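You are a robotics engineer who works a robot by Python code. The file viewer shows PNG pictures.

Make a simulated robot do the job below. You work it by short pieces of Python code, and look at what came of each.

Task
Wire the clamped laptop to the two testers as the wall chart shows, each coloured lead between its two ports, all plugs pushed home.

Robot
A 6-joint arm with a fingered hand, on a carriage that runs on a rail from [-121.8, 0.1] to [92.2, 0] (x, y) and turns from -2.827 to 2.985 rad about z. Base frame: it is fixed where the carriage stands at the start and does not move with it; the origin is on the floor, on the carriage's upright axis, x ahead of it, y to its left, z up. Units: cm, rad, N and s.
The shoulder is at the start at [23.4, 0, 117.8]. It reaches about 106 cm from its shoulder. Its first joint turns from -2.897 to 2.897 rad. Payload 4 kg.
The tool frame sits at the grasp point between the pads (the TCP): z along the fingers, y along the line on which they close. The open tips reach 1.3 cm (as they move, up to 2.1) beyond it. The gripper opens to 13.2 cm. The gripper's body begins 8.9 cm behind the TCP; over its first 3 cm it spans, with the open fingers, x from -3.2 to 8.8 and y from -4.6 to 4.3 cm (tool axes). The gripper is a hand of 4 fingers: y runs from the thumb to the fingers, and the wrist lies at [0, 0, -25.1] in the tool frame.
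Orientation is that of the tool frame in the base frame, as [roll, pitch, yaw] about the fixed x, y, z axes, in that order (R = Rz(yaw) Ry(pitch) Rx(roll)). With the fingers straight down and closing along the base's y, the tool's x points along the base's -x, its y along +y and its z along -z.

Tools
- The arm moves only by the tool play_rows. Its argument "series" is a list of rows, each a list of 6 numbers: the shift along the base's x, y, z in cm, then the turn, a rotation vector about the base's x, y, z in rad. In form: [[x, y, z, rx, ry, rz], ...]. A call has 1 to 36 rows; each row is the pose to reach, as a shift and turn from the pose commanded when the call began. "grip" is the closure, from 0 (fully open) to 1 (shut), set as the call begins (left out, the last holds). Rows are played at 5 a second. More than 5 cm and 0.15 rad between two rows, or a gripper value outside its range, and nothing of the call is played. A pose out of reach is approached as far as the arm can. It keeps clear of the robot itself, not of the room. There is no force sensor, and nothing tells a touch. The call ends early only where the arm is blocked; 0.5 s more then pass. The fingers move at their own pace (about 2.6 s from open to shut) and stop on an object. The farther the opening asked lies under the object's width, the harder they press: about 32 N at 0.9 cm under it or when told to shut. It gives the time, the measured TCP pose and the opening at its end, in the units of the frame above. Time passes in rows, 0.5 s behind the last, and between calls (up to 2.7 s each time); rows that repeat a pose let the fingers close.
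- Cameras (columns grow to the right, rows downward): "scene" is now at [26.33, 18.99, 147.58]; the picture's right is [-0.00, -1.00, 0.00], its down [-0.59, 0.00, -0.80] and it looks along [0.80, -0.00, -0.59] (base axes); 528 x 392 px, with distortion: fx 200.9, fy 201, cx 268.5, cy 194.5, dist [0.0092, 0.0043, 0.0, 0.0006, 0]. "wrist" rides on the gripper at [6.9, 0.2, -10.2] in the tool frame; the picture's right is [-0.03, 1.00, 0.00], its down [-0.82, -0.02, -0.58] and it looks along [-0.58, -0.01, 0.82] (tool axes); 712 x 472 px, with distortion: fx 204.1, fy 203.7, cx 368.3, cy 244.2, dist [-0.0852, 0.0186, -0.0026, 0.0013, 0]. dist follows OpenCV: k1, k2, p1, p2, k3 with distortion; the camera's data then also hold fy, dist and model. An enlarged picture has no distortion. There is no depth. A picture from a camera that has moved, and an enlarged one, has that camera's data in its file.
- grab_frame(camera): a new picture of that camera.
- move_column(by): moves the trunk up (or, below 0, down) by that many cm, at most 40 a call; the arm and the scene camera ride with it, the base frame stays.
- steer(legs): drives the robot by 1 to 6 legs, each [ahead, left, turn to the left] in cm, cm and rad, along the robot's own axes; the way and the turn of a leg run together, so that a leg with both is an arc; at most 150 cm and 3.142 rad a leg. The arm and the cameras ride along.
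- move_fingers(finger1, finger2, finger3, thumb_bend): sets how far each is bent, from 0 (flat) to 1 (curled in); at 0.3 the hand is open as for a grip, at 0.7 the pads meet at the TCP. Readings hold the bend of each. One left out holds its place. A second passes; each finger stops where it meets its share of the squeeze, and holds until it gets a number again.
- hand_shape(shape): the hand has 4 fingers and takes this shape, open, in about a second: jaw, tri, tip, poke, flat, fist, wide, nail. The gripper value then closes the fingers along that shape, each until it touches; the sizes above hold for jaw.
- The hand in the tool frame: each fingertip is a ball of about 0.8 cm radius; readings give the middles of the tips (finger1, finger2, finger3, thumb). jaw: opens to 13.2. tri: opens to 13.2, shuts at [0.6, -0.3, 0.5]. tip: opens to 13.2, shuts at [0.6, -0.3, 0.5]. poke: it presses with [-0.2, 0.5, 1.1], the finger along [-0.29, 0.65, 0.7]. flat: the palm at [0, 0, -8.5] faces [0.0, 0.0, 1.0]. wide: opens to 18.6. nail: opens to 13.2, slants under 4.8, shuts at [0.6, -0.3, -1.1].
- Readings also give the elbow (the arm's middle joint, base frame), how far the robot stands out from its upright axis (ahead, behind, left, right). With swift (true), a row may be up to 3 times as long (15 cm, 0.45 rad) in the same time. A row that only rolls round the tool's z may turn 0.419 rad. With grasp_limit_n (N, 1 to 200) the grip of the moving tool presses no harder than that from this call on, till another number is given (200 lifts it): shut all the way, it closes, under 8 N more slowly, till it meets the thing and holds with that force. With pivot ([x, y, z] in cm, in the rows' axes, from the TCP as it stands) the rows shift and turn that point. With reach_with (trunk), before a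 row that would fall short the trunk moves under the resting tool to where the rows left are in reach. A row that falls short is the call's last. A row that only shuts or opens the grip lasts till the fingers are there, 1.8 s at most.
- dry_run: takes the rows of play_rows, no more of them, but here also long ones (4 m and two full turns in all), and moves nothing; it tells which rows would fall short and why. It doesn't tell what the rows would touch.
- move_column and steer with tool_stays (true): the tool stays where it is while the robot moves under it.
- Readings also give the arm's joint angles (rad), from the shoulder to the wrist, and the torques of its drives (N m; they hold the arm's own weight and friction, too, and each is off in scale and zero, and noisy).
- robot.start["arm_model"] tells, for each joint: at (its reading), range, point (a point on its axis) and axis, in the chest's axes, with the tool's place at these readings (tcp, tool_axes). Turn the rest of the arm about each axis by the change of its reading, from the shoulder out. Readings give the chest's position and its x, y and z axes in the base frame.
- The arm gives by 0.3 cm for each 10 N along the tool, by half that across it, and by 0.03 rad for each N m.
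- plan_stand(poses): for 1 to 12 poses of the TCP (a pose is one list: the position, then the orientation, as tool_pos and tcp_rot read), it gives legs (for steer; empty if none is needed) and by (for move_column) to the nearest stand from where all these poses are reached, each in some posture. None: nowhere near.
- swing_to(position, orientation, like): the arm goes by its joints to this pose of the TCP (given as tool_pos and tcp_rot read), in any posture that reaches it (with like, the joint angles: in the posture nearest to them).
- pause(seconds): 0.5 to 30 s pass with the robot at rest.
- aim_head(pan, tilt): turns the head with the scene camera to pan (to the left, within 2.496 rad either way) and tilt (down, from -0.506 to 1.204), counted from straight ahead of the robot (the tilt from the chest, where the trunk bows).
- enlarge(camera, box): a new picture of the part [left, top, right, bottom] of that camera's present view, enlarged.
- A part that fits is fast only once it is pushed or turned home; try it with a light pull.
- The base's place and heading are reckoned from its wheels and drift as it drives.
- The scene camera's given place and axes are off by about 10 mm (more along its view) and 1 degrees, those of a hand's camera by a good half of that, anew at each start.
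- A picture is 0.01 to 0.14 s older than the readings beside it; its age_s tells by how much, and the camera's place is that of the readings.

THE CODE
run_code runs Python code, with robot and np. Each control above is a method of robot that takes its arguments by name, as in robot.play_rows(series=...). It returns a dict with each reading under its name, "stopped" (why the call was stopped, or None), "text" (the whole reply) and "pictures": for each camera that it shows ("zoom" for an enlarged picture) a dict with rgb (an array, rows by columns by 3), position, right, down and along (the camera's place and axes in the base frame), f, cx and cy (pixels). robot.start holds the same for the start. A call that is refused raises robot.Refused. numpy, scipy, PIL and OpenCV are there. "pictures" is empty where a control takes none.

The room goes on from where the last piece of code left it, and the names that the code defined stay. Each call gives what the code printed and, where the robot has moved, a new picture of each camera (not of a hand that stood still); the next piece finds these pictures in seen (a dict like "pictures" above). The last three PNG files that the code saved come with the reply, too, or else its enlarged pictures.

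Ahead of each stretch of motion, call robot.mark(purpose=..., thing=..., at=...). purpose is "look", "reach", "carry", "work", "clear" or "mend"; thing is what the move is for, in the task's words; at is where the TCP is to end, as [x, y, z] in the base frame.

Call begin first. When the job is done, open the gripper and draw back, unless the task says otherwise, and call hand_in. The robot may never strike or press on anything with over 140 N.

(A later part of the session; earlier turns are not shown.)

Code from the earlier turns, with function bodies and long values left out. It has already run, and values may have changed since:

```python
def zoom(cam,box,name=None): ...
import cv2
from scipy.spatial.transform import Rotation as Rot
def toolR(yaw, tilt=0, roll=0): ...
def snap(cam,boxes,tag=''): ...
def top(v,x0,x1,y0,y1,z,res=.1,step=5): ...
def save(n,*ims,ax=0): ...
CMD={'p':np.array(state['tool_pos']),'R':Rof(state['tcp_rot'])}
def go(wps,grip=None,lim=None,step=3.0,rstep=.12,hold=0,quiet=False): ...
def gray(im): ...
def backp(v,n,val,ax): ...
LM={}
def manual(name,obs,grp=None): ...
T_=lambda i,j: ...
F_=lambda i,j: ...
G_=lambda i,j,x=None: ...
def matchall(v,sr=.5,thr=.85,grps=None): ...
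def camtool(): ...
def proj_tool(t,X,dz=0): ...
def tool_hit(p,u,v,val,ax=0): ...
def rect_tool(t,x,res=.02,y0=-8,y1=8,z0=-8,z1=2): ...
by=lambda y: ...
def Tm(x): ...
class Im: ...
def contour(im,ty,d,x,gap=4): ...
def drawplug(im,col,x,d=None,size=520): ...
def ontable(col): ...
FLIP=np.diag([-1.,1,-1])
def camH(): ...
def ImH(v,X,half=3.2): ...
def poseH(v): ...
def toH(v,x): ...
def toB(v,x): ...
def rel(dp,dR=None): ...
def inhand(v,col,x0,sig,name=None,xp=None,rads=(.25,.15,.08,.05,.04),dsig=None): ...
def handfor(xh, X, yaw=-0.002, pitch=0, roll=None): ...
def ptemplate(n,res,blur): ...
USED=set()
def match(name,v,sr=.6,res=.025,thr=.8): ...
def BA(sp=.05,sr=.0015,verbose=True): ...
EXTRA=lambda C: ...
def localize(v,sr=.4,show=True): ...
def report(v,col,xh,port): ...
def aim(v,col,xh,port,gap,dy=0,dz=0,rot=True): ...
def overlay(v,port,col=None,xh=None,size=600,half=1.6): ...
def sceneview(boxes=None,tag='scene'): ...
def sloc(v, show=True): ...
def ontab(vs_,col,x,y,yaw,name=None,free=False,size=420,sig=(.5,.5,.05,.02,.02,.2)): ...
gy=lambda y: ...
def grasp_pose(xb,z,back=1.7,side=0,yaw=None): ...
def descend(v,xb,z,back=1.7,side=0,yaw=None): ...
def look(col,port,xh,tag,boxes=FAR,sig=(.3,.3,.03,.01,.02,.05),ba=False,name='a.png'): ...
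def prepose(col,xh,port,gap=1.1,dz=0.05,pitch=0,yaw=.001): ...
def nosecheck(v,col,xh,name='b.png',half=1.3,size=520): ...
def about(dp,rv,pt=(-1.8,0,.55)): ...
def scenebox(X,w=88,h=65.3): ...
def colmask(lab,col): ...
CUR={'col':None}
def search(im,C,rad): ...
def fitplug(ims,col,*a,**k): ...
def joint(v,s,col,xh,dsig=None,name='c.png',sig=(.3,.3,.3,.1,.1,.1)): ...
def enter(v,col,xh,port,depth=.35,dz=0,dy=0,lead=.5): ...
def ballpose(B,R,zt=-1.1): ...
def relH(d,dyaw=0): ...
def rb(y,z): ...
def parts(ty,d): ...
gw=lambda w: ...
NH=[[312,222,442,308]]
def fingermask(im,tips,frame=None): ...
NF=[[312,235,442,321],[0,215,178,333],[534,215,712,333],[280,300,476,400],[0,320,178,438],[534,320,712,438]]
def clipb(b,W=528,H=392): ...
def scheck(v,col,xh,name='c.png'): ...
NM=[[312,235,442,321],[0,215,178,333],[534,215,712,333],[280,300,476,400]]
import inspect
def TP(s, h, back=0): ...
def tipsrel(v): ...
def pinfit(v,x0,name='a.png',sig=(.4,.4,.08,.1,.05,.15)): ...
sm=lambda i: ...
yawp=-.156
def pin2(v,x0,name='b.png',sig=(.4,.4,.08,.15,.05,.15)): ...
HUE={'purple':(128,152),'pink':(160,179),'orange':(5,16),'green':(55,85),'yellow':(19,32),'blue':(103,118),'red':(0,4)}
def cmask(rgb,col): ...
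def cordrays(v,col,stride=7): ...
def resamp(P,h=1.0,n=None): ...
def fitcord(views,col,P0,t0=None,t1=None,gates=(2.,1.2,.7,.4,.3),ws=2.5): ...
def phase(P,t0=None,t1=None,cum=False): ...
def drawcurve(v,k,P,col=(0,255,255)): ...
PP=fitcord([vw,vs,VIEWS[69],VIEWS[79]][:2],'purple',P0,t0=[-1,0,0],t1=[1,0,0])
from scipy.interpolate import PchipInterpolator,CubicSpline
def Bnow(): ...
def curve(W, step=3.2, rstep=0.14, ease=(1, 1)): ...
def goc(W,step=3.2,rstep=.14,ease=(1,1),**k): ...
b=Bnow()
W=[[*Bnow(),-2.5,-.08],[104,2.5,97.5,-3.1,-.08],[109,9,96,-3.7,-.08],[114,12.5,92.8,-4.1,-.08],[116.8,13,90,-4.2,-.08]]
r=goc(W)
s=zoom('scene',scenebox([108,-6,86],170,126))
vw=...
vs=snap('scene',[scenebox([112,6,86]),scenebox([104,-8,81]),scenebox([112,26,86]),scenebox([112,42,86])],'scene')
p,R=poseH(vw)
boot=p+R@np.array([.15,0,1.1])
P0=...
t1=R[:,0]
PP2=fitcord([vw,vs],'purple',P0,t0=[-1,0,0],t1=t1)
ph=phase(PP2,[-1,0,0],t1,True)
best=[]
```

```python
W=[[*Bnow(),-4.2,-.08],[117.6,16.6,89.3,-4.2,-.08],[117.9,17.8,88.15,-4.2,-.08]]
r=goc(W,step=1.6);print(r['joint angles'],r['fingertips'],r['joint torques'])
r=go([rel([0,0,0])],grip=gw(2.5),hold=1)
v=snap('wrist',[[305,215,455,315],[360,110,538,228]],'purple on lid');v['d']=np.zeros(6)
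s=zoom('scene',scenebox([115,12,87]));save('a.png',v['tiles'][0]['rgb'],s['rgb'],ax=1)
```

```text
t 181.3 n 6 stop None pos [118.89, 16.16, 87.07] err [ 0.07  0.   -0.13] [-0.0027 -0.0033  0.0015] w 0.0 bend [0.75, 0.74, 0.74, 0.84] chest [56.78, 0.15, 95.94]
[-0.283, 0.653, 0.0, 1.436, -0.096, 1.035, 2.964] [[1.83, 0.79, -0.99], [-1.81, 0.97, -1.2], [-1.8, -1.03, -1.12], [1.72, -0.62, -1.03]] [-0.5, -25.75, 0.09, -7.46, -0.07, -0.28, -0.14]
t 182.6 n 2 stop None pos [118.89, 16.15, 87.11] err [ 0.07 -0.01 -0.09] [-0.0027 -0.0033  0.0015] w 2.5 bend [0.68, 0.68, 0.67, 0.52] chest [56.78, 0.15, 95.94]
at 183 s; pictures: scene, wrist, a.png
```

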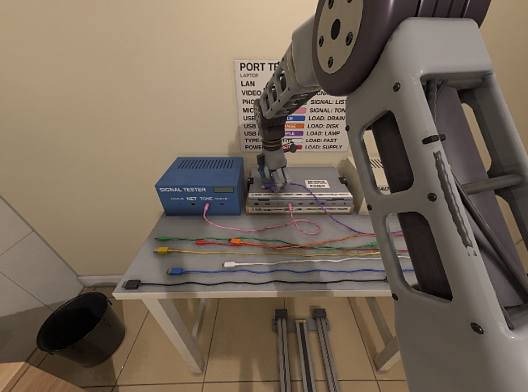

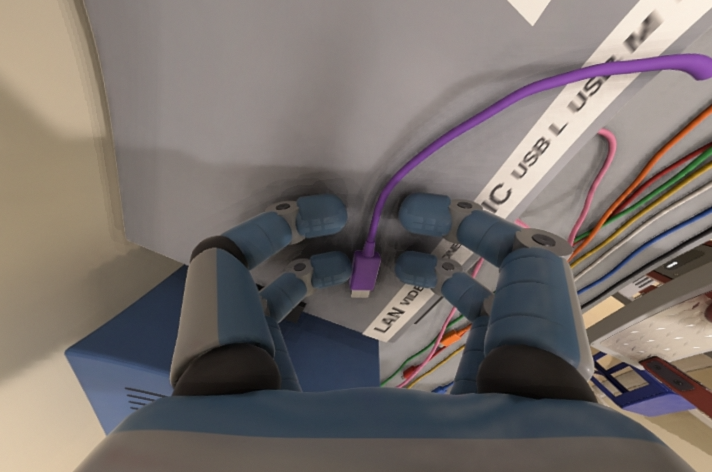

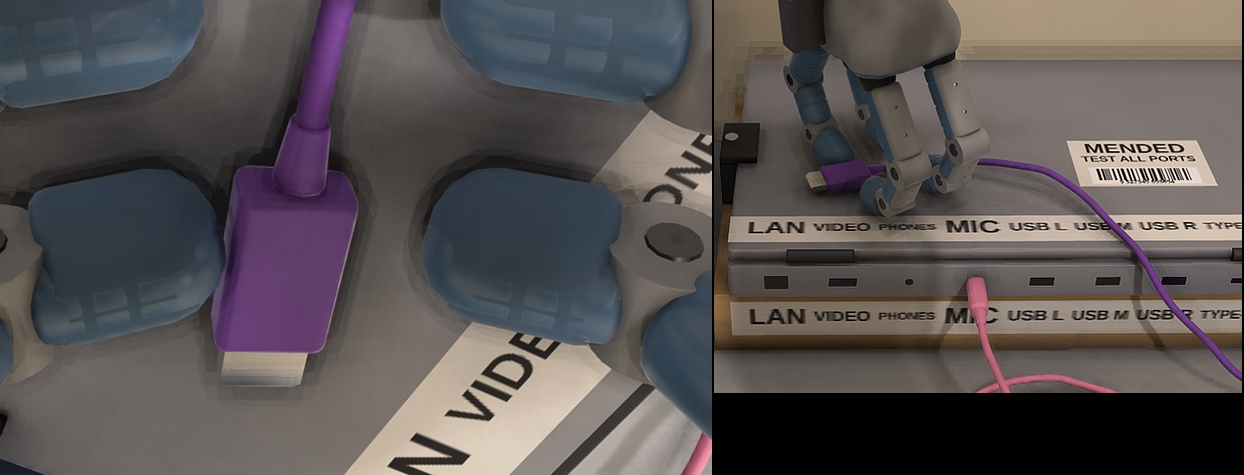

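```python
vs=snap('scene',[scenebox([115,12,87]),scenebox([104,-8,81]),scenebox([112,30,86])],'scene');sloc(vs,show=False)
x0=toB(v,[3.6,-.7,.55,0,0,-.15]);x0[2]=87.57;x0[3:5]=0
iw=Im(v,x0[:3]-.9*Tm(x0)[1][:,0],half=2.7);fingermask(iw,v['tips'],poseH(v))
xl,_,sd=fitplug([iw],'purple',x0,(.4,.4,.06,.25,.05,.15),rads=(.4,.3,.2,.12,.08,.06))
print(xl.round(3),sd[:6].round(3),'in hand',toH(v,xl).round(3))
p,R=poseH(v)
for k in range(4): print((p+R@(FLIP@np.array(v['tips'][k]))).round(2))
save('a.png',drawplug(iw,'purple',xl))
```

```text
Traceback (most recent call last):
  File "code69", line 19, in fitplug
    CUR['col']=col;return _fit0(ims,col,*a,**k)
                          ~~~~~^^^^^^^^^^^^^^^^
  File "code26", line 67, in fitplug
    C,_=contour(im,ty,d,x);off,w=search(im,C,max(2,rad*im.scale))
                                 ~~~~~~^^^^^^^^^^^^^^^^^^^^^^^^^^
  File "code69", line 12, in search
    if getattr(im,'cm',None) is None: im.cm=colmask(im.lab,CUR['col']).astype(np.float32)
                                            ~~~~~~~^^^^^^^^^^^^^^^^^^^
  File "code69", line 7, in colmask
    d=np.abs((np.degrees(np.arctan2(b,a))-HUE[col]+180)%360-180);return (d<(17 if col=='blue' else 22))&(c>(24 if col=='blue' else 15))
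              ~~~~~~~~~~~~~~~~~~~~~~~~~~~^~~~~~~~~
ValueError: operands could not be broadcast together with shapes (387,387) (2,)
at 183 s; pictures: 641_zoom.png, 642_zoom.png, 643_zoom.png
```

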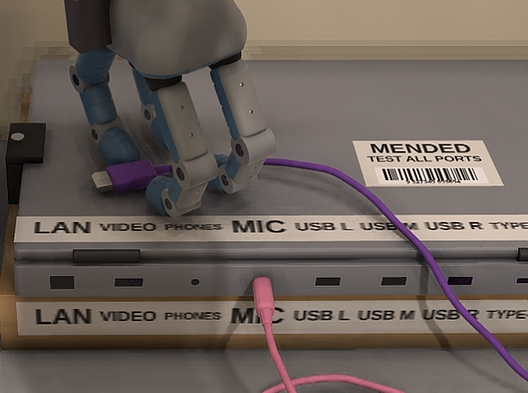

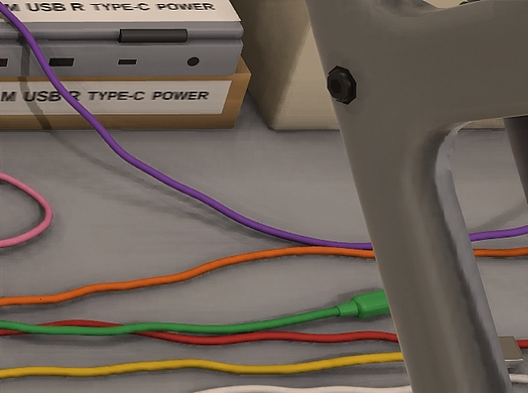

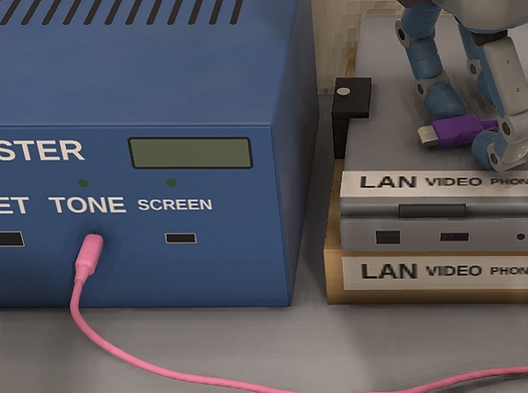

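```python
import linecache
HSVR=dict(HUE)
src=inspect.getsource(cmask).replace('HUE[','HSVR[');exec(src)
L69=linecache.getlines('code69');print(''.join(L69))
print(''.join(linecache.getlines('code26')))
```

```text
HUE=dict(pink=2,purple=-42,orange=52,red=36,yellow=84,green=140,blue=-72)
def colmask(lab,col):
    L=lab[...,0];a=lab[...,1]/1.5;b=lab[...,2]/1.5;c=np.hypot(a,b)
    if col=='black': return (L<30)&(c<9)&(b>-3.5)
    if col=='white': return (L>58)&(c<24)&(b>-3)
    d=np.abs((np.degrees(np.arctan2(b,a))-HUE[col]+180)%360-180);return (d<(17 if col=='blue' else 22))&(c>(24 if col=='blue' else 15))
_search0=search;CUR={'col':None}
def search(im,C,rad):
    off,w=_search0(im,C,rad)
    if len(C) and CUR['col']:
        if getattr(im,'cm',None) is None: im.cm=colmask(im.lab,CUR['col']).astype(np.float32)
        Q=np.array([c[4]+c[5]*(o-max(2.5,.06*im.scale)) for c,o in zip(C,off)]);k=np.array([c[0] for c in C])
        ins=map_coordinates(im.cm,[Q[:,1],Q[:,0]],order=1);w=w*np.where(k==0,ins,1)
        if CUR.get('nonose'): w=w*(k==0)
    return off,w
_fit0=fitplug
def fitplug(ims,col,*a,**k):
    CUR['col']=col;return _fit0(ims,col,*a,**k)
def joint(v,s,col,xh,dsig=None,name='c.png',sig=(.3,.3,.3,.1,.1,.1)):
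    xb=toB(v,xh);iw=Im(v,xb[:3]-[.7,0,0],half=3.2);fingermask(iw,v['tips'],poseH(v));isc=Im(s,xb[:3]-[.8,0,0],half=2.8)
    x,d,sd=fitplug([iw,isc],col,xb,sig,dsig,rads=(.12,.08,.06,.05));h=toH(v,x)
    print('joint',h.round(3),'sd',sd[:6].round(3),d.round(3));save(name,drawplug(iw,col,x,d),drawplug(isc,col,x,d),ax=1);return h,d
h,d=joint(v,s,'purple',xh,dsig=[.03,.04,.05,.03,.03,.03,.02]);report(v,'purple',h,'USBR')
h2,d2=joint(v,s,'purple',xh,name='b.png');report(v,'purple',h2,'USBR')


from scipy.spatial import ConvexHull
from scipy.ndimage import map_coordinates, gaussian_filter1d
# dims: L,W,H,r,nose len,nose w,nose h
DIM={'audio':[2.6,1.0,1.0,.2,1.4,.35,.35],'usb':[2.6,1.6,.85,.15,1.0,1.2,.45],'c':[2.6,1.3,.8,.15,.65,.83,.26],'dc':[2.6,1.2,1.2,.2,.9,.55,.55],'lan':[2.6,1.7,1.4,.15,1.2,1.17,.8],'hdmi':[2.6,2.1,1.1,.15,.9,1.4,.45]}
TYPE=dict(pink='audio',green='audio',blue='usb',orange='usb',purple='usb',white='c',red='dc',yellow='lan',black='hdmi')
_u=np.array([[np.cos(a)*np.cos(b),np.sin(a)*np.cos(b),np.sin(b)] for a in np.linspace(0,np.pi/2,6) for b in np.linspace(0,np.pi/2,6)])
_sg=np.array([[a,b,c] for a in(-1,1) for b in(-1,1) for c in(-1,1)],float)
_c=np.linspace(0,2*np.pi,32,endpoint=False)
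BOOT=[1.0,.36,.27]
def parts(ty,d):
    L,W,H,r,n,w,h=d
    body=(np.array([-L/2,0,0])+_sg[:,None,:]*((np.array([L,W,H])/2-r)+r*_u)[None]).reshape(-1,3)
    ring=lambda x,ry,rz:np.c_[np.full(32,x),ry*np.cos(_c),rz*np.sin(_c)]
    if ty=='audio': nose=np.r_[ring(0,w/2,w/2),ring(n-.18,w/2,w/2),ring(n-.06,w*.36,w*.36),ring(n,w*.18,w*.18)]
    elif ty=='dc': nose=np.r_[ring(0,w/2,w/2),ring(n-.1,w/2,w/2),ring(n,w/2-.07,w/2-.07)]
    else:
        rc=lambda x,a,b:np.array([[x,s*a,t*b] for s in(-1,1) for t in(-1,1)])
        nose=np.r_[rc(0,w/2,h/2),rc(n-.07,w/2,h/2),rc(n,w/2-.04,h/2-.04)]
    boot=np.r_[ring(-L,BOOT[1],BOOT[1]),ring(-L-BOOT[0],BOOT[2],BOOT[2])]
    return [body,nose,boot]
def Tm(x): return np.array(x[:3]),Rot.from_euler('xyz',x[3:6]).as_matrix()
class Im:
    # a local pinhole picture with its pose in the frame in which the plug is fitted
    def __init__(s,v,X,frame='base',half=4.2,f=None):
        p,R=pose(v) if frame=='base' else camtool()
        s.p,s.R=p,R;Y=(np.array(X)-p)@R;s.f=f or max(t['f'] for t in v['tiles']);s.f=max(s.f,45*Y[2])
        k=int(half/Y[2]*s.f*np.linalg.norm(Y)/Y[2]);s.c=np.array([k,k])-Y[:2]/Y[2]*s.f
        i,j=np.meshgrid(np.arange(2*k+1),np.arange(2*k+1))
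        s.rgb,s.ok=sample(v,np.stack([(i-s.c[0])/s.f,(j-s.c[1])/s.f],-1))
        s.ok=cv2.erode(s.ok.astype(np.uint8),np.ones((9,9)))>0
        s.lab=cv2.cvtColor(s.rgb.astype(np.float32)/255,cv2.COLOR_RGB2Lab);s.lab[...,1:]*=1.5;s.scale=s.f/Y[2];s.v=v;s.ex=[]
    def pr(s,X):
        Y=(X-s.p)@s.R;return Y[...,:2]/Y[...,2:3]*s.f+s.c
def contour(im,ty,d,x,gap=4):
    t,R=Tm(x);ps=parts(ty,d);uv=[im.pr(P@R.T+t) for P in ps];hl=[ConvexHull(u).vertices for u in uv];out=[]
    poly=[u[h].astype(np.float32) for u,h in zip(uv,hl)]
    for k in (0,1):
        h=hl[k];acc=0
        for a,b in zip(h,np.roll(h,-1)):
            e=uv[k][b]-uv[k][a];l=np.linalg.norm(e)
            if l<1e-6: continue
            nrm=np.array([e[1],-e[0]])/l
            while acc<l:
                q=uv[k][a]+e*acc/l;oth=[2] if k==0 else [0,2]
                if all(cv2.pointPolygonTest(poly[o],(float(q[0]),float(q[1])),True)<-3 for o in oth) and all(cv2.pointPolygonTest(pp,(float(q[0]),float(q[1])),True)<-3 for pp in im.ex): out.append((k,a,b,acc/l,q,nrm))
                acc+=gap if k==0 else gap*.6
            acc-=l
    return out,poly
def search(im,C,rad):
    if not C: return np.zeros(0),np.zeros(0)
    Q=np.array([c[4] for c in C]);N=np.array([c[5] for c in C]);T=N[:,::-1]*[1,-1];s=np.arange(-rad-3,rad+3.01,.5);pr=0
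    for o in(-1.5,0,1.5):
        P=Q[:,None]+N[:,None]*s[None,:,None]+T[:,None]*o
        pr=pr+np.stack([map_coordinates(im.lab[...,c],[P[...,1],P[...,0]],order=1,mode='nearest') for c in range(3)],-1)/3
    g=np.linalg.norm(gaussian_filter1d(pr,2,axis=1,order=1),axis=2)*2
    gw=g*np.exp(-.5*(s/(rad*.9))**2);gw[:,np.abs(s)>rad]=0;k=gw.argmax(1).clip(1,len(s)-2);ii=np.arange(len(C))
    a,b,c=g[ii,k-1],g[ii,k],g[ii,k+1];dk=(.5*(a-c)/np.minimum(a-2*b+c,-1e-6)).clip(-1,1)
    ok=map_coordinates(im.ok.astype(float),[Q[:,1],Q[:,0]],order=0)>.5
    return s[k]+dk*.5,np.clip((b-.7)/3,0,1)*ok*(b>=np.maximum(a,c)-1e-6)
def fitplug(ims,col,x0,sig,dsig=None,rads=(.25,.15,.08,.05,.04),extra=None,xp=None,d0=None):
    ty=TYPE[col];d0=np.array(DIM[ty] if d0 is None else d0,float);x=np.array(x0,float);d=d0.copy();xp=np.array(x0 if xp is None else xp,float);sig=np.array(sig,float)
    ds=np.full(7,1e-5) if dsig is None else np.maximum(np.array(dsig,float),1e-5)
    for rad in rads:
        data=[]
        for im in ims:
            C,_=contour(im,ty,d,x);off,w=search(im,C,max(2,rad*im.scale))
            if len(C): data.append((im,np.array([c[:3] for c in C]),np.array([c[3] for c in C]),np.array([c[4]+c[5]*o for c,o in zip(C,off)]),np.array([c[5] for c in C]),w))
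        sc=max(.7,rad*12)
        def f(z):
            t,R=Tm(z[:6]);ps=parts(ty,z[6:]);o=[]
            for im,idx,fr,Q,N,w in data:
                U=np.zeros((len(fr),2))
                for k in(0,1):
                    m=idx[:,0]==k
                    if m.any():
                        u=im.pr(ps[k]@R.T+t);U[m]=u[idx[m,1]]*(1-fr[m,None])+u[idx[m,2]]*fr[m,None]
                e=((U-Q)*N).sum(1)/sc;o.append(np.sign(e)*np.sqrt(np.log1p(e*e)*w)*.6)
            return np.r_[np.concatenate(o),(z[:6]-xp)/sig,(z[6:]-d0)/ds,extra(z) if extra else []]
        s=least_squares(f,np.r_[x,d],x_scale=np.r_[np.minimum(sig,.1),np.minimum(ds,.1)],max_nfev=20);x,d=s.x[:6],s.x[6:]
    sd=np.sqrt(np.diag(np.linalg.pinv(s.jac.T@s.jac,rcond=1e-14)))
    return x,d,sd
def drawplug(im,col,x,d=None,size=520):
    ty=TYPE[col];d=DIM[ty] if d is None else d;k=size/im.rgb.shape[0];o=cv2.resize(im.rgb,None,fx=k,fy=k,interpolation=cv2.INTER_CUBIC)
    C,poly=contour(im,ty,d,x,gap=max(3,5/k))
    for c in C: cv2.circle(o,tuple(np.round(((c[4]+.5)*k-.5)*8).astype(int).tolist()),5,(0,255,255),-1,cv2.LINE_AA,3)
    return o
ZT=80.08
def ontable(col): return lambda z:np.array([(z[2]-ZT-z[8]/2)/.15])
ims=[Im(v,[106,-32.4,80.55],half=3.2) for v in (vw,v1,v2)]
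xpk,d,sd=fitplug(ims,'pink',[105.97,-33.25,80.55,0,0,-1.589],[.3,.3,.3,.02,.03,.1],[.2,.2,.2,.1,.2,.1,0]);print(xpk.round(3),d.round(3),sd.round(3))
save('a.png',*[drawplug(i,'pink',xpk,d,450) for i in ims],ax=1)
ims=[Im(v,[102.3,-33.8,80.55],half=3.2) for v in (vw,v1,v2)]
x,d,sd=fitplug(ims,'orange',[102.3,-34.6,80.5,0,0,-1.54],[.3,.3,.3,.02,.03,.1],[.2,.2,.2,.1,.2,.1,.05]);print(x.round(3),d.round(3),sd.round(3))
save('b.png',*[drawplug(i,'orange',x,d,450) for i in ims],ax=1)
at 183 s; pictures: none, as the robot has not moved
```

```python
HUE=dict(pink=2,purple=-42,orange=52,red=36,yellow=84,green=140,blue=-72)
x0=toB(v,[3.6,-.7,.55,0,0,-.15]);x0[2]=87.57;x0[3:5]=0
iw=Im(v,x0[:3]-.9*Tm(x0)[1][:,0],half=2.7);fingermask(iw,v['tips'],poseH(v));isc=Im(vs,x0[:3]-.9*Tm(x0)[1][:,0],half=2.7)
xl,_,sd=fitplug([iw],'purple',x0,(.4,.4,.06,.25,.05,.15),rads=(.4,.3,.2,.12,.08,.06))
print(xl.round(3),sd[:6].round(3),'in hand',toH(v,xl).round(3))
xl2,_,sd=fitplug([iw,isc],'purple',xl,(.4,.4,.3,.25,.1,.15),rads=(.2,.12,.08,.06))
print(xl2.round(3),sd[:6].round(3),'in hand',toH(v,xl2).round(3))
p,R=poseH(v)
for k in range(4): print((p+R@(FLIP@np.array(v['tips'][k]))).round(2))
save('a.png',drawplug(iw,'purple',xl2),drawplug(isc,'purple',xl2),ax=1)
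```

```text
[117.701  19.749  87.776  -0.176  -0.025   1.896] [0.01  0.018 0.021 0.012 0.007 0.002] in hand [ 3.518 -0.785  0.753 -0.161 -0.107 -0.188]
[117.686  19.776  87.744  -0.185  -0.031   1.895] [0.004 0.006 0.007 0.012 0.005 0.002] in hand [ 3.552 -0.786  0.723 -0.17  -0.113 -0.188]
[117.83  13.81  88.59]
[116.05  16.95  88.28]
[119.69  18.93  88.26]
[121.39  15.77  88.53]
at 183 s; pictures: a.png
```

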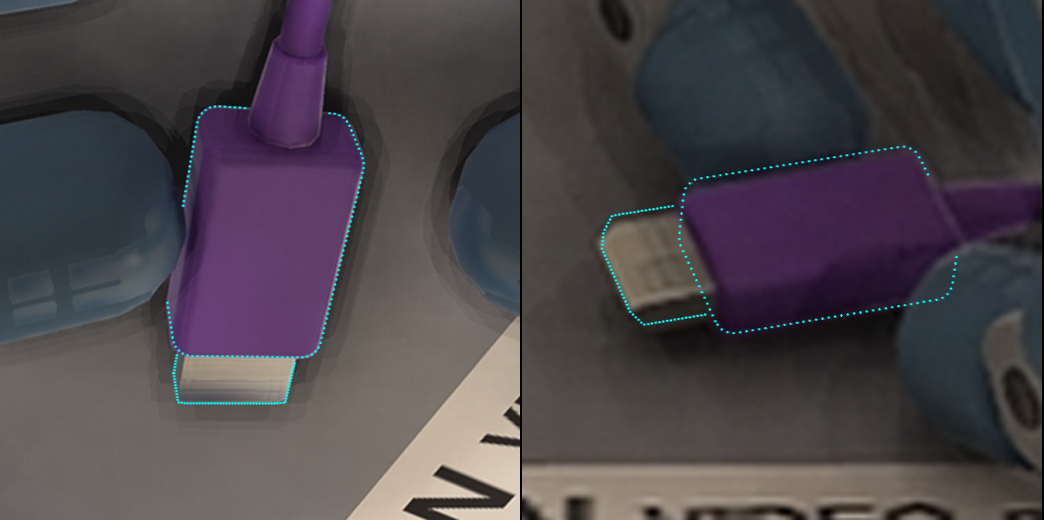

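```python
robot.mark(purpose='reach',thing='purple lead, laptop plug',at=[119.2,16.2,86.8])
t,Q=Tm(xl2);B=t-1.9*Q[:,0];p,R=poseH(v);offv=CMD['p']-p;print(B,offv)
Rg=toolR(-4.21,0)
r=go([ballpose([B[0]+offv[0],B[1]+offv[1],88.1],Rg)+(.5,),ballpose([B[0]+offv[0],B[1]+offv[1],87.85],Rg)+(.4,)])
print(r['joint torques'],r['fingertips'])
r=go([rel([0,0,0])],grip=1.0,lim=9,hold=2)
robot.mark(purpose='carry',thing='purple lead, laptop plug',at=[105.6,.75,84.6])
r=go([rel([0,0,.8])+(.8,),rel([-.2,-.4,2.0])+(.8,)]);print(r['fingertips'])
v=snap('wrist',NH,'purpleL lifted');xh=inhand(v,'purple',[3.7,0,.75,-.1,0,0],(.4,.3,.1,.15,.05,.1),'a.png')
```

```text
[118.29192267  17.97584504  87.68382894] [ 0.05824821 -0.09333165 -0.11969371]
t 183.4 n 2 stop None pos [119.24, 16.3, 86.73] err [ 0.02 -0.   -0.02] [-0.0048  0.0026  0.0034] w 2.5 bend [0.68, 0.68, 0.68, 0.52] chest [56.78, 0.15, 95.94]
[-0.31, -25.26, 0.32, -7.62, -0.08, -0.09, -0.13] [[1.77, 2.01, -1.13], [-1.85, 2.03, -1.12], [-1.79, -2.12, -1.1], [1.8, -2.05, -1.07]]
t 185.5 n 3 stop None pos [119.23, 16.29, 86.74] err [ 0.01 -0.01 -0.01] [-0.0066  0.0016  0.0034] w 0.4 bend [0.75, 0.72, 0.72, 0.61] chest [56.78, 0.15, 95.94]
t 186.6 n 3 stop None pos [118.96, 15.73, 88.91] err [-0.06 -0.17  0.16] [-0.0039  0.0008  0.0034] w 0.4 bend [0.75, 0.72, 0.72, 0.61] chest [56.78, 0.15, 95.94]
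[[1.76, 0.62, -1.04], [-1.8, 1.22, -1.26], [-1.82, -1.41, -1.12], [1.78, -0.79, -1.14]]
purple in hand [ 3.837  0.032  0.801 -0.098 -0.02   0.03 ] sd [0.027 0.002 0.023 0.008 0.005 0.004] tip [4.736 0.059 0.818]
at 187 s; pictures: scene, wrist, a.png
```

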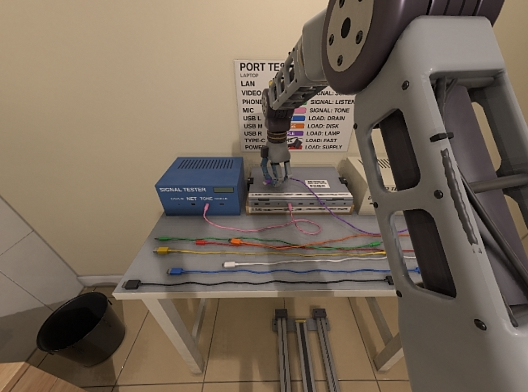

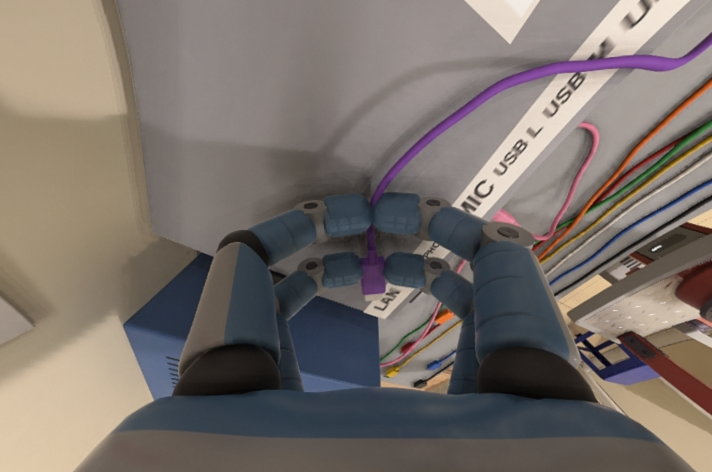

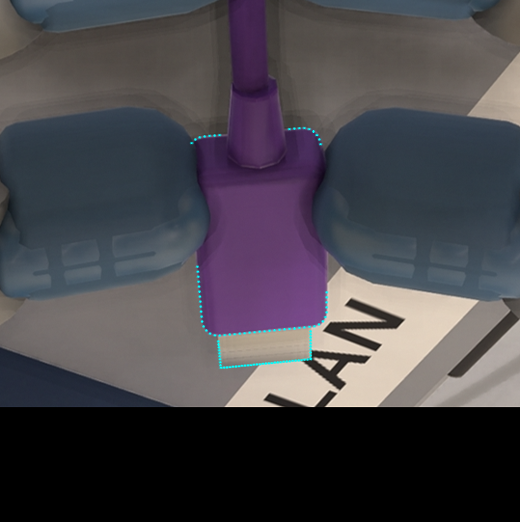

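```python
def Wof(p,R):
    e=Rot.from_matrix(R@FLIP).as_euler('xyz');return [*(p+R@np.array([-1.8,0,-1.1])),e[2],-e[1],e[0]]
pp,Rp=prepose('purple',xh,'USBR',gap=.9);we=Wof(pp,Rp);print(np.round(we,3),np.abs(toolR(*we[3:])-Rp).max())
robot.mark(purpose='carry',thing='purple lead, laptop plug',at=pp.tolist())
r=goc([[*Bnow(),-4.21],[112,10,95,-3.6],[104.5,2,96.5,-2.8],[101,-3,94.5,-2.0]])
r=goc([[*Bnow(),-2.0],[100,-3.5,90.5,-1.1],[102,-1,87,-.35,0,we[5]*.6],[we[0]-2.2,we[1],we[2]+.1,*we[3:]],we])
v,xh=look('purple','USBR',xh,'pre',boxes=NF)
```

```text
[107.49    0.739  85.612  -0.027  -0.022   0.098] 0.002185241800360057
t 190.7 n 18 stop None pos [101.85, -1.35, 93.31] err [ 0.1   0.01 -0.09] [ 0.003  -0.0031  0.0024] w 0.42 bend [0.75, 0.72, 0.72, 0.61] chest [56.78, 0.15, 95.94]
t 194.6 n 17 stop None pos [105.64, 0.92, 84.35] err [-0.03  0.03 -0.21] [ 0.0027 -0.0003 -0.004 ] w 0.36 bend [0.76, 0.72, 0.72, 0.61] chest [56.78, 0.15, 95.94]
loc 27 d [-0.049  0.103 -0.051  0.    -0.    -0.001] res [0.3 2.7] ['LAN', 'VIDEO', 'PHONES', 'USBM', 'USBR', 'TYPEC', 'DISK', 'SUPPLY', 'FAST']
purple in hand [ 3.84   0.078  0.803 -0.079 -0.017  0.035] sd [0.02  0.003 0.017 0.006 0.004 0.003] tip [4.74  0.11  0.818] 
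tip-port [-0.89   0.082 -0.033] front-port [-1.79   0.077 -0.034] rpy [ 0.023 -0.     0.005]
hand-cmd [ 0.01  0.04 -0.1 ]
at 195 s; pictures: scene, wrist, a.png
```

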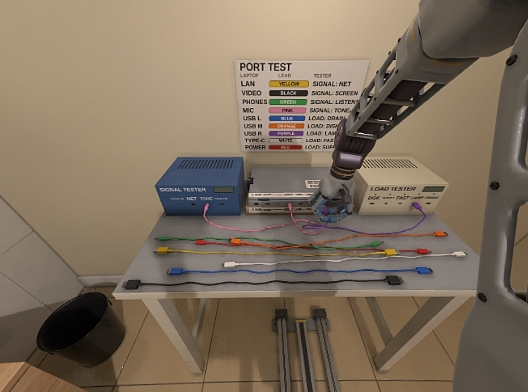

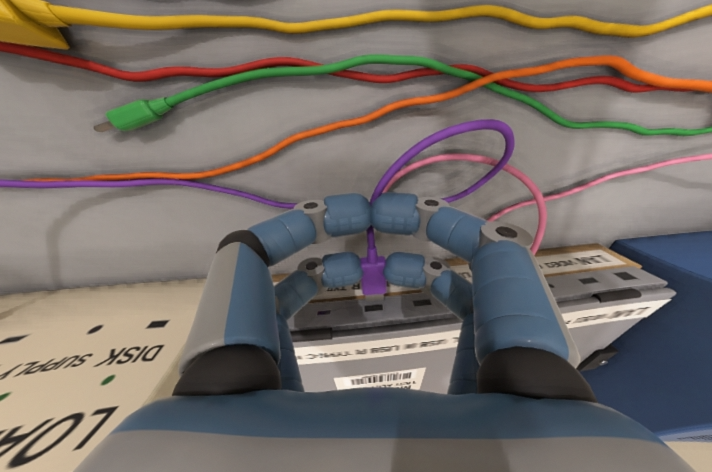

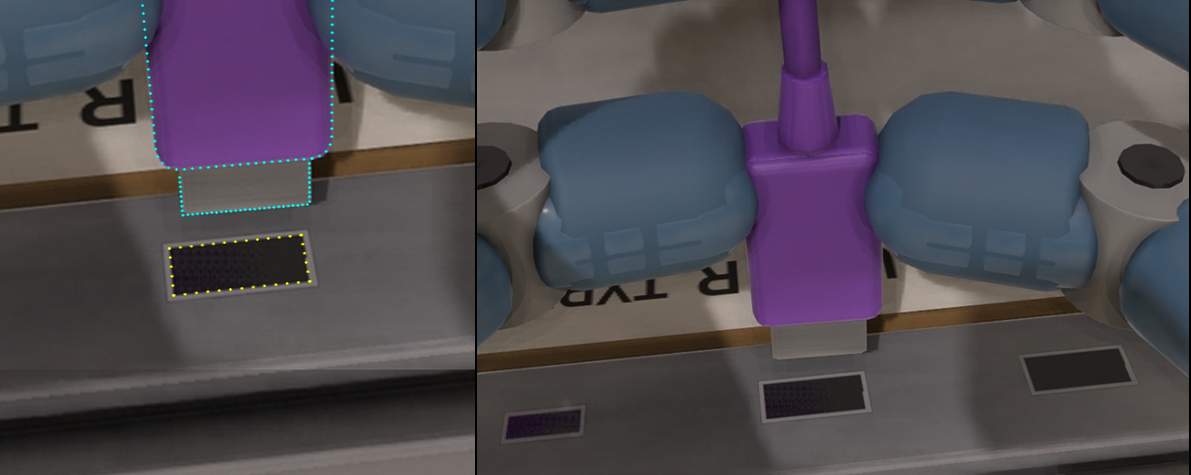

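```python
robot.mark(purpose='work',thing='purple lead into laptop USB R',at=(CMD['p']+[1.8,0,0]).tolist())
w=aim(v,'purple',xh,'USBR',.14);r=go([w+(.45,)]);print(r['joint torques'])
v,xh=look('purple','USBR',xh,'near',boxes=NM)
```

```text
t 195.4 n 2 stop None pos [106.46, 0.79, 84.41] err [ 0.04 -0.02 -0.18] [ 0.0045 -0.0022  0.0028] w 0.36 bend [0.76, 0.72, 0.72, 0.61] chest [56.78, 0.15, 95.94]
[-0.93, -18.66, 0.06, -6.37, -0.08, 0.03, -0.06]
loc 23 d [ 0.07  -0.017  0.028  0.     0.     0.002] res [0.2 0.7] ['LAN', 'VIDEO', 'PHONES', 'TYPEC', 'DISK', 'SUPPLY', 'FAST']
purple in hand [ 3.831  0.088  0.807 -0.067 -0.014  0.044] sd [0.019 0.003 0.017 0.006 0.004 0.003] tip [4.73  0.128 0.82 ] 
tip-port [-0.113 -0.071  0.063] front-port [-1.013 -0.084  0.065] rpy [0.014 0.002 0.014]
hand-cmd [ 0.04 -0.06 -0.04]
at 195 s; pictures: scene, wrist, a.png
```

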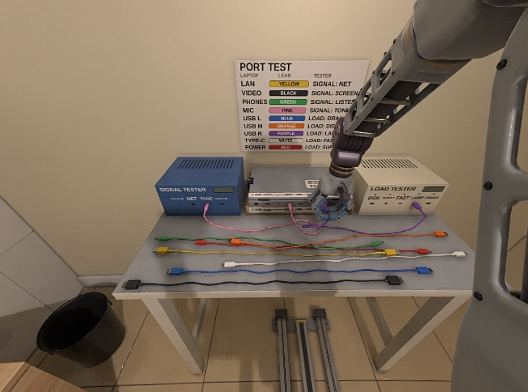

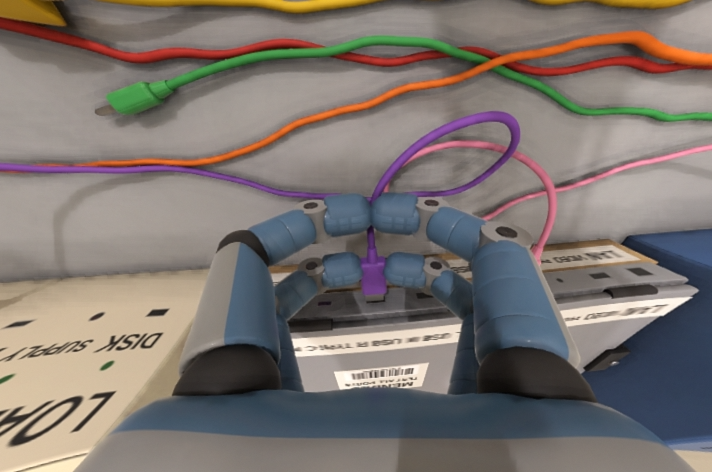

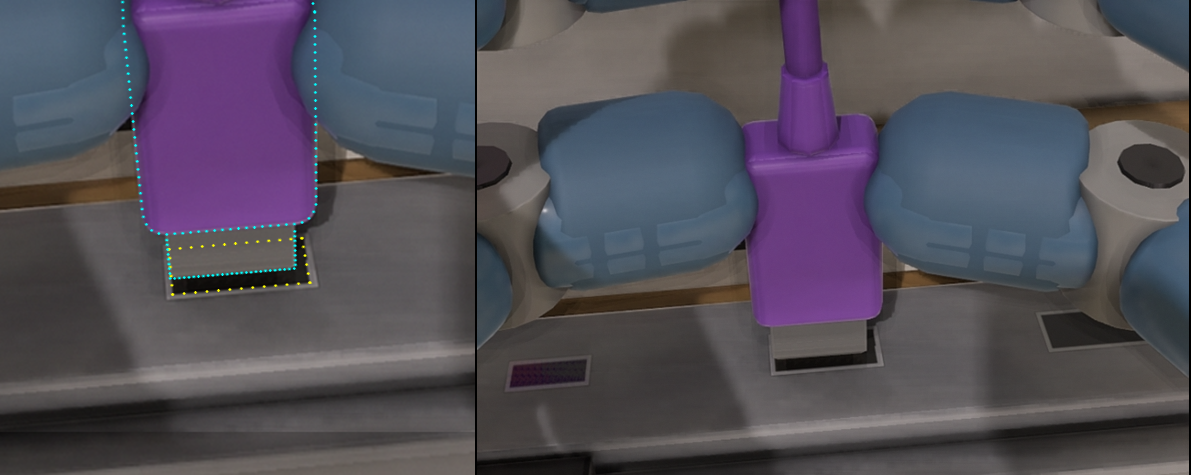

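```python
r=go([rel([.06,.05,-.03])+(.3,),rel([.6,.06,-.04])+(.3,)]);print(r['joint torques'])
CUR['nonose']=True
v,xh=look('purple','USBR',xh,'enter',boxes=NM)
```

```text
t 196.3 n 3 stop None pos [106.75, 0.93, 84.55] err [-0.27  0.06  0.  ] [0.0046 0.0018 0.0018] w 0.36 bend [0.76, 0.72, 0.72, 0.61] chest [56.76, 0.15, 95.94]
[-0.67, -20.18, 0.0, -8.7, 0.16, -1.34, -0.1]
loc 22 d [ 0.027  0.01   0.042 -0.001 -0.     0.001] res [0.3 0.6] ['LAN', 'VIDEO', 'PHONES', 'TYPEC', 'DISK', 'SUPPLY']
purple in hand [ 3.65   0.074  0.8   -0.067 -0.012  0.047] sd [0.032 0.008 0.027 0.007 0.02  0.007] tip [4.549 0.117 0.811] 
tip-port [0.094 0.046 0.201] front-port [-0.806  0.031  0.207] rpy [0.013 0.007 0.016]
hand-cmd [-0.17  0.    0.16]
at 196 s; pictures: scene, wrist, a.png
```

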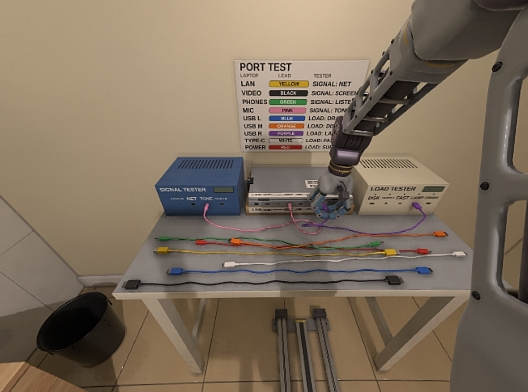

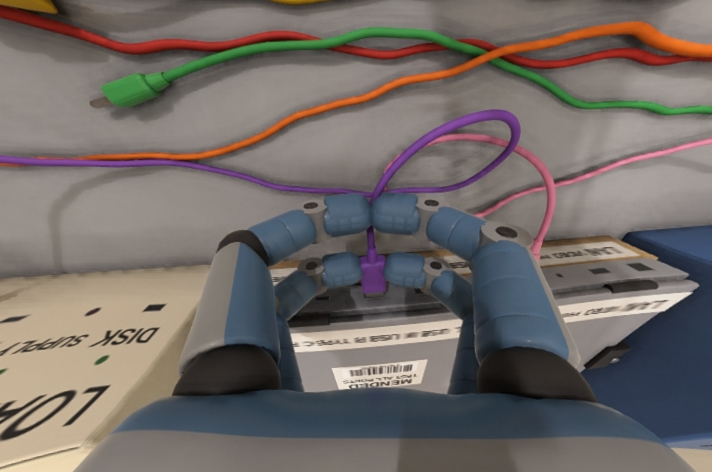

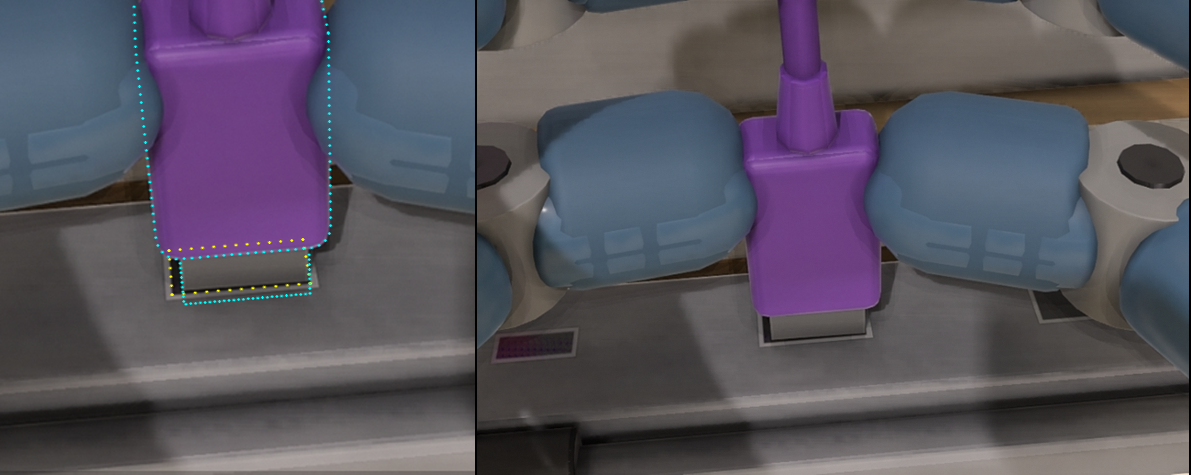

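```python
r=go([rel([0,-.02,-.06]),rel([1.2,-.03,-.14])+(.3,)],grip=1.0,lim=32);print(r['joint torques'],r['fingertips'])
v,xh=look('purple','USBR',xh,'home',boxes=NM)
```

```text
t 197.9 n 6 stop None pos [107.57, 0.85, 84.36] err [-0.65  0.01 -0.05] [0.0066 0.0018 0.0018] w 0.26 bend [0.76, 0.73, 0.73, 0.85] chest [56.75, 0.15, 95.95]
[-1.22, -20.66, 0.51, -12.73, 0.24, -3.23, -0.11] [[1.76, 0.47, -1.16], [-1.79, 1.27, -1.24], [-1.81, -1.36, -1.18], [1.76, -0.77, -1.06]]
loc 19 d [ 0.04  -0.093 -0.023 -0.    -0.001 -0.001] res [0.2 0.5] ['LAN', 'VIDEO', 'PHONES', 'DISK', 'SUPPLY']
purple in hand [ 3.785  0.048  0.805 -0.074 -0.004  0.062] sd [0.03  0.006 0.022 0.008 0.01  0.007] tip [4.683 0.104 0.809] 
tip-port [ 0.929  0.056 -0.043] front-port [ 0.03   0.027 -0.031] rpy [0.008 0.014 0.033]
hand-cmd [-0.67  0.06  0.06]
at 198 s; pictures: scene, wrist, a.png
```

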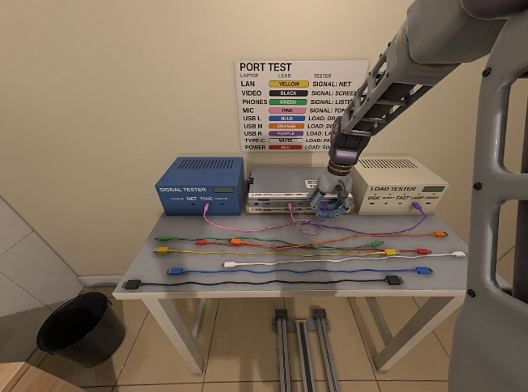

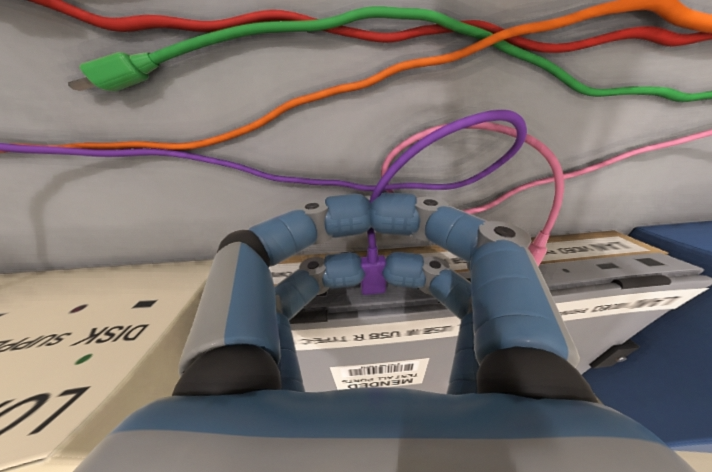

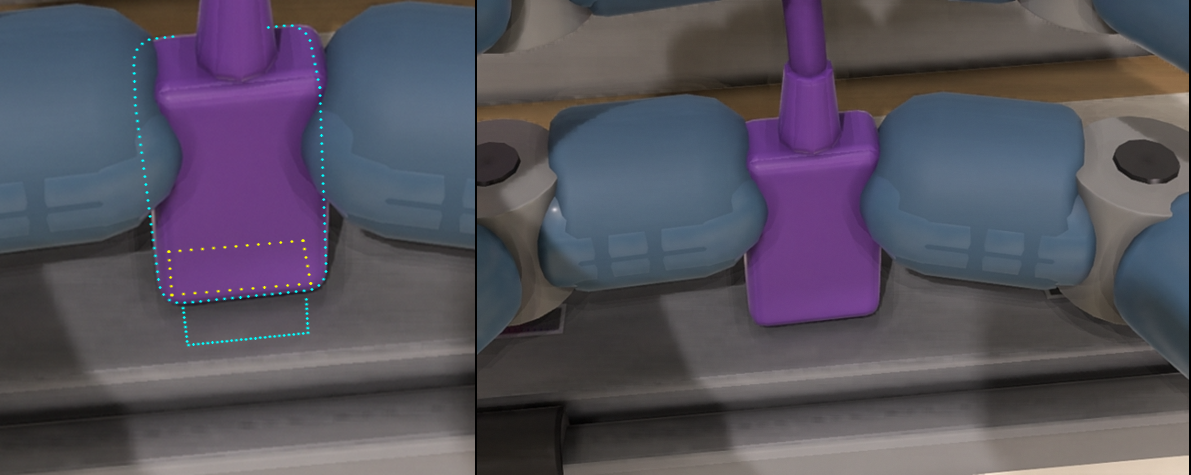

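```python
def depth(v,col,xh,port):
    d=Tm(toB(v,xh))[0]-LM[port]['X'];return round(d[0]+1.1*d[2],3)
r=go([rel([-.95,0,0])+(.5,)]);print(r['joint torques'])
v,xh=look('purple','USBR',xh,'pull',boxes=NM+[[300,100,540,240]]);print('depth',depth(v,'purple',xh,'USBR'))
```

```text
t 198.7 n 2 stop None pos [107.35, 0.92, 84.41] err [0.08 0.08 0.  ] [ 0.0035 -0.0041  0.0019] w 0.25 bend [0.76, 0.73, 0.73, 0.85] chest [56.79, 0.13, 95.97]
[-0.37, -18.92, -0.07, -3.27, -0.39, 2.19, 0.01]
loc 19 d [ 0.015 -0.01   0.023 -0.001 -0.    -0.   ] res [0.2 0.5] ['LAN', 'VIDEO', 'PHONES', 'DISK', 'SUPPLY']
purple in hand [ 3.868  0.1    0.8   -0.081  0.009  0.081] sd [0.032 0.007 0.024 0.009 0.01  0.012] tip [4.765 0.173 0.792] 
tip-port [ 0.907  0.071 -0.031] front-port [ 0.009  0.023 -0.013] rpy [0.001 0.02  0.053]
hand-cmd [ 0.18 -0.    0.06]
depth -0.005
at 199 s; pictures: scene, wrist, a.png
```

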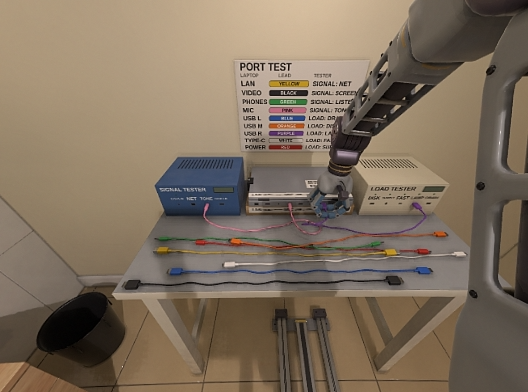

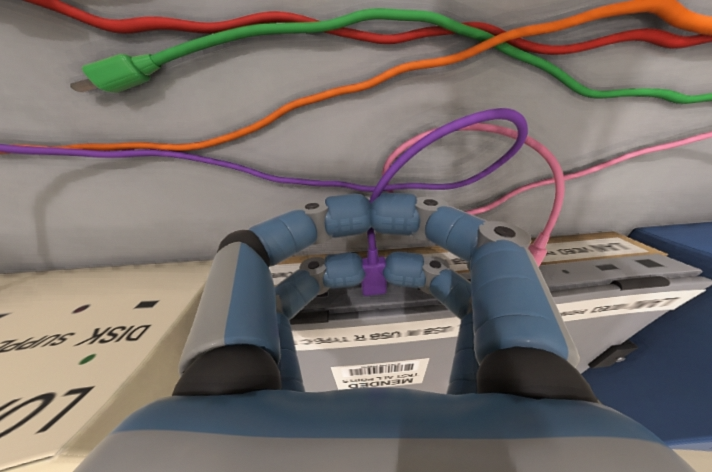

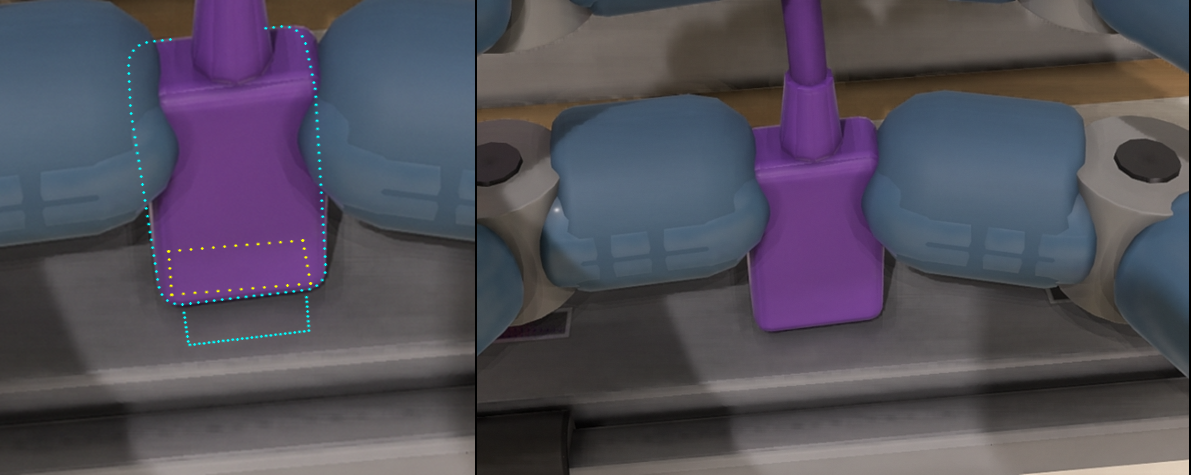

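```python
USED.add('USBR');CUR['nonose']=False
vf=snap('wrist',[[280,175,380,241],[370,175,470,241],[280,235,380,301],[370,235,470,301]],'fingers');vf['d']=v['d'].copy()
sf=snap('scene',[scenebox([107.5,1,86],66,49),scenebox([111,18,85]),scenebox([111,-18,85]),scenebox([111,40,85])],'scene');sloc(sf,show=False)
save('a.png',cv2.resize(sf['tiles'][0]['rgb'],None,fx=2,fy=2,interpolation=cv2.INTER_CUBIC))
save('b.png',vf['tiles'][2]['rgb'],vf['tiles'][3]['rgb'],ax=1)
save('c.png',vf['tiles'][0]['rgb'],vf['tiles'][1]['rgb'],ax=1)
print(vf['tips'])
```

```text
[[1.76, 0.47, -1.16], [-1.79, 1.27, -1.24], [-1.77, -1.14, -1.19], [1.76, -0.77, -1.06]]
at 199 s; pictures: a.png, b.png, c.png
```

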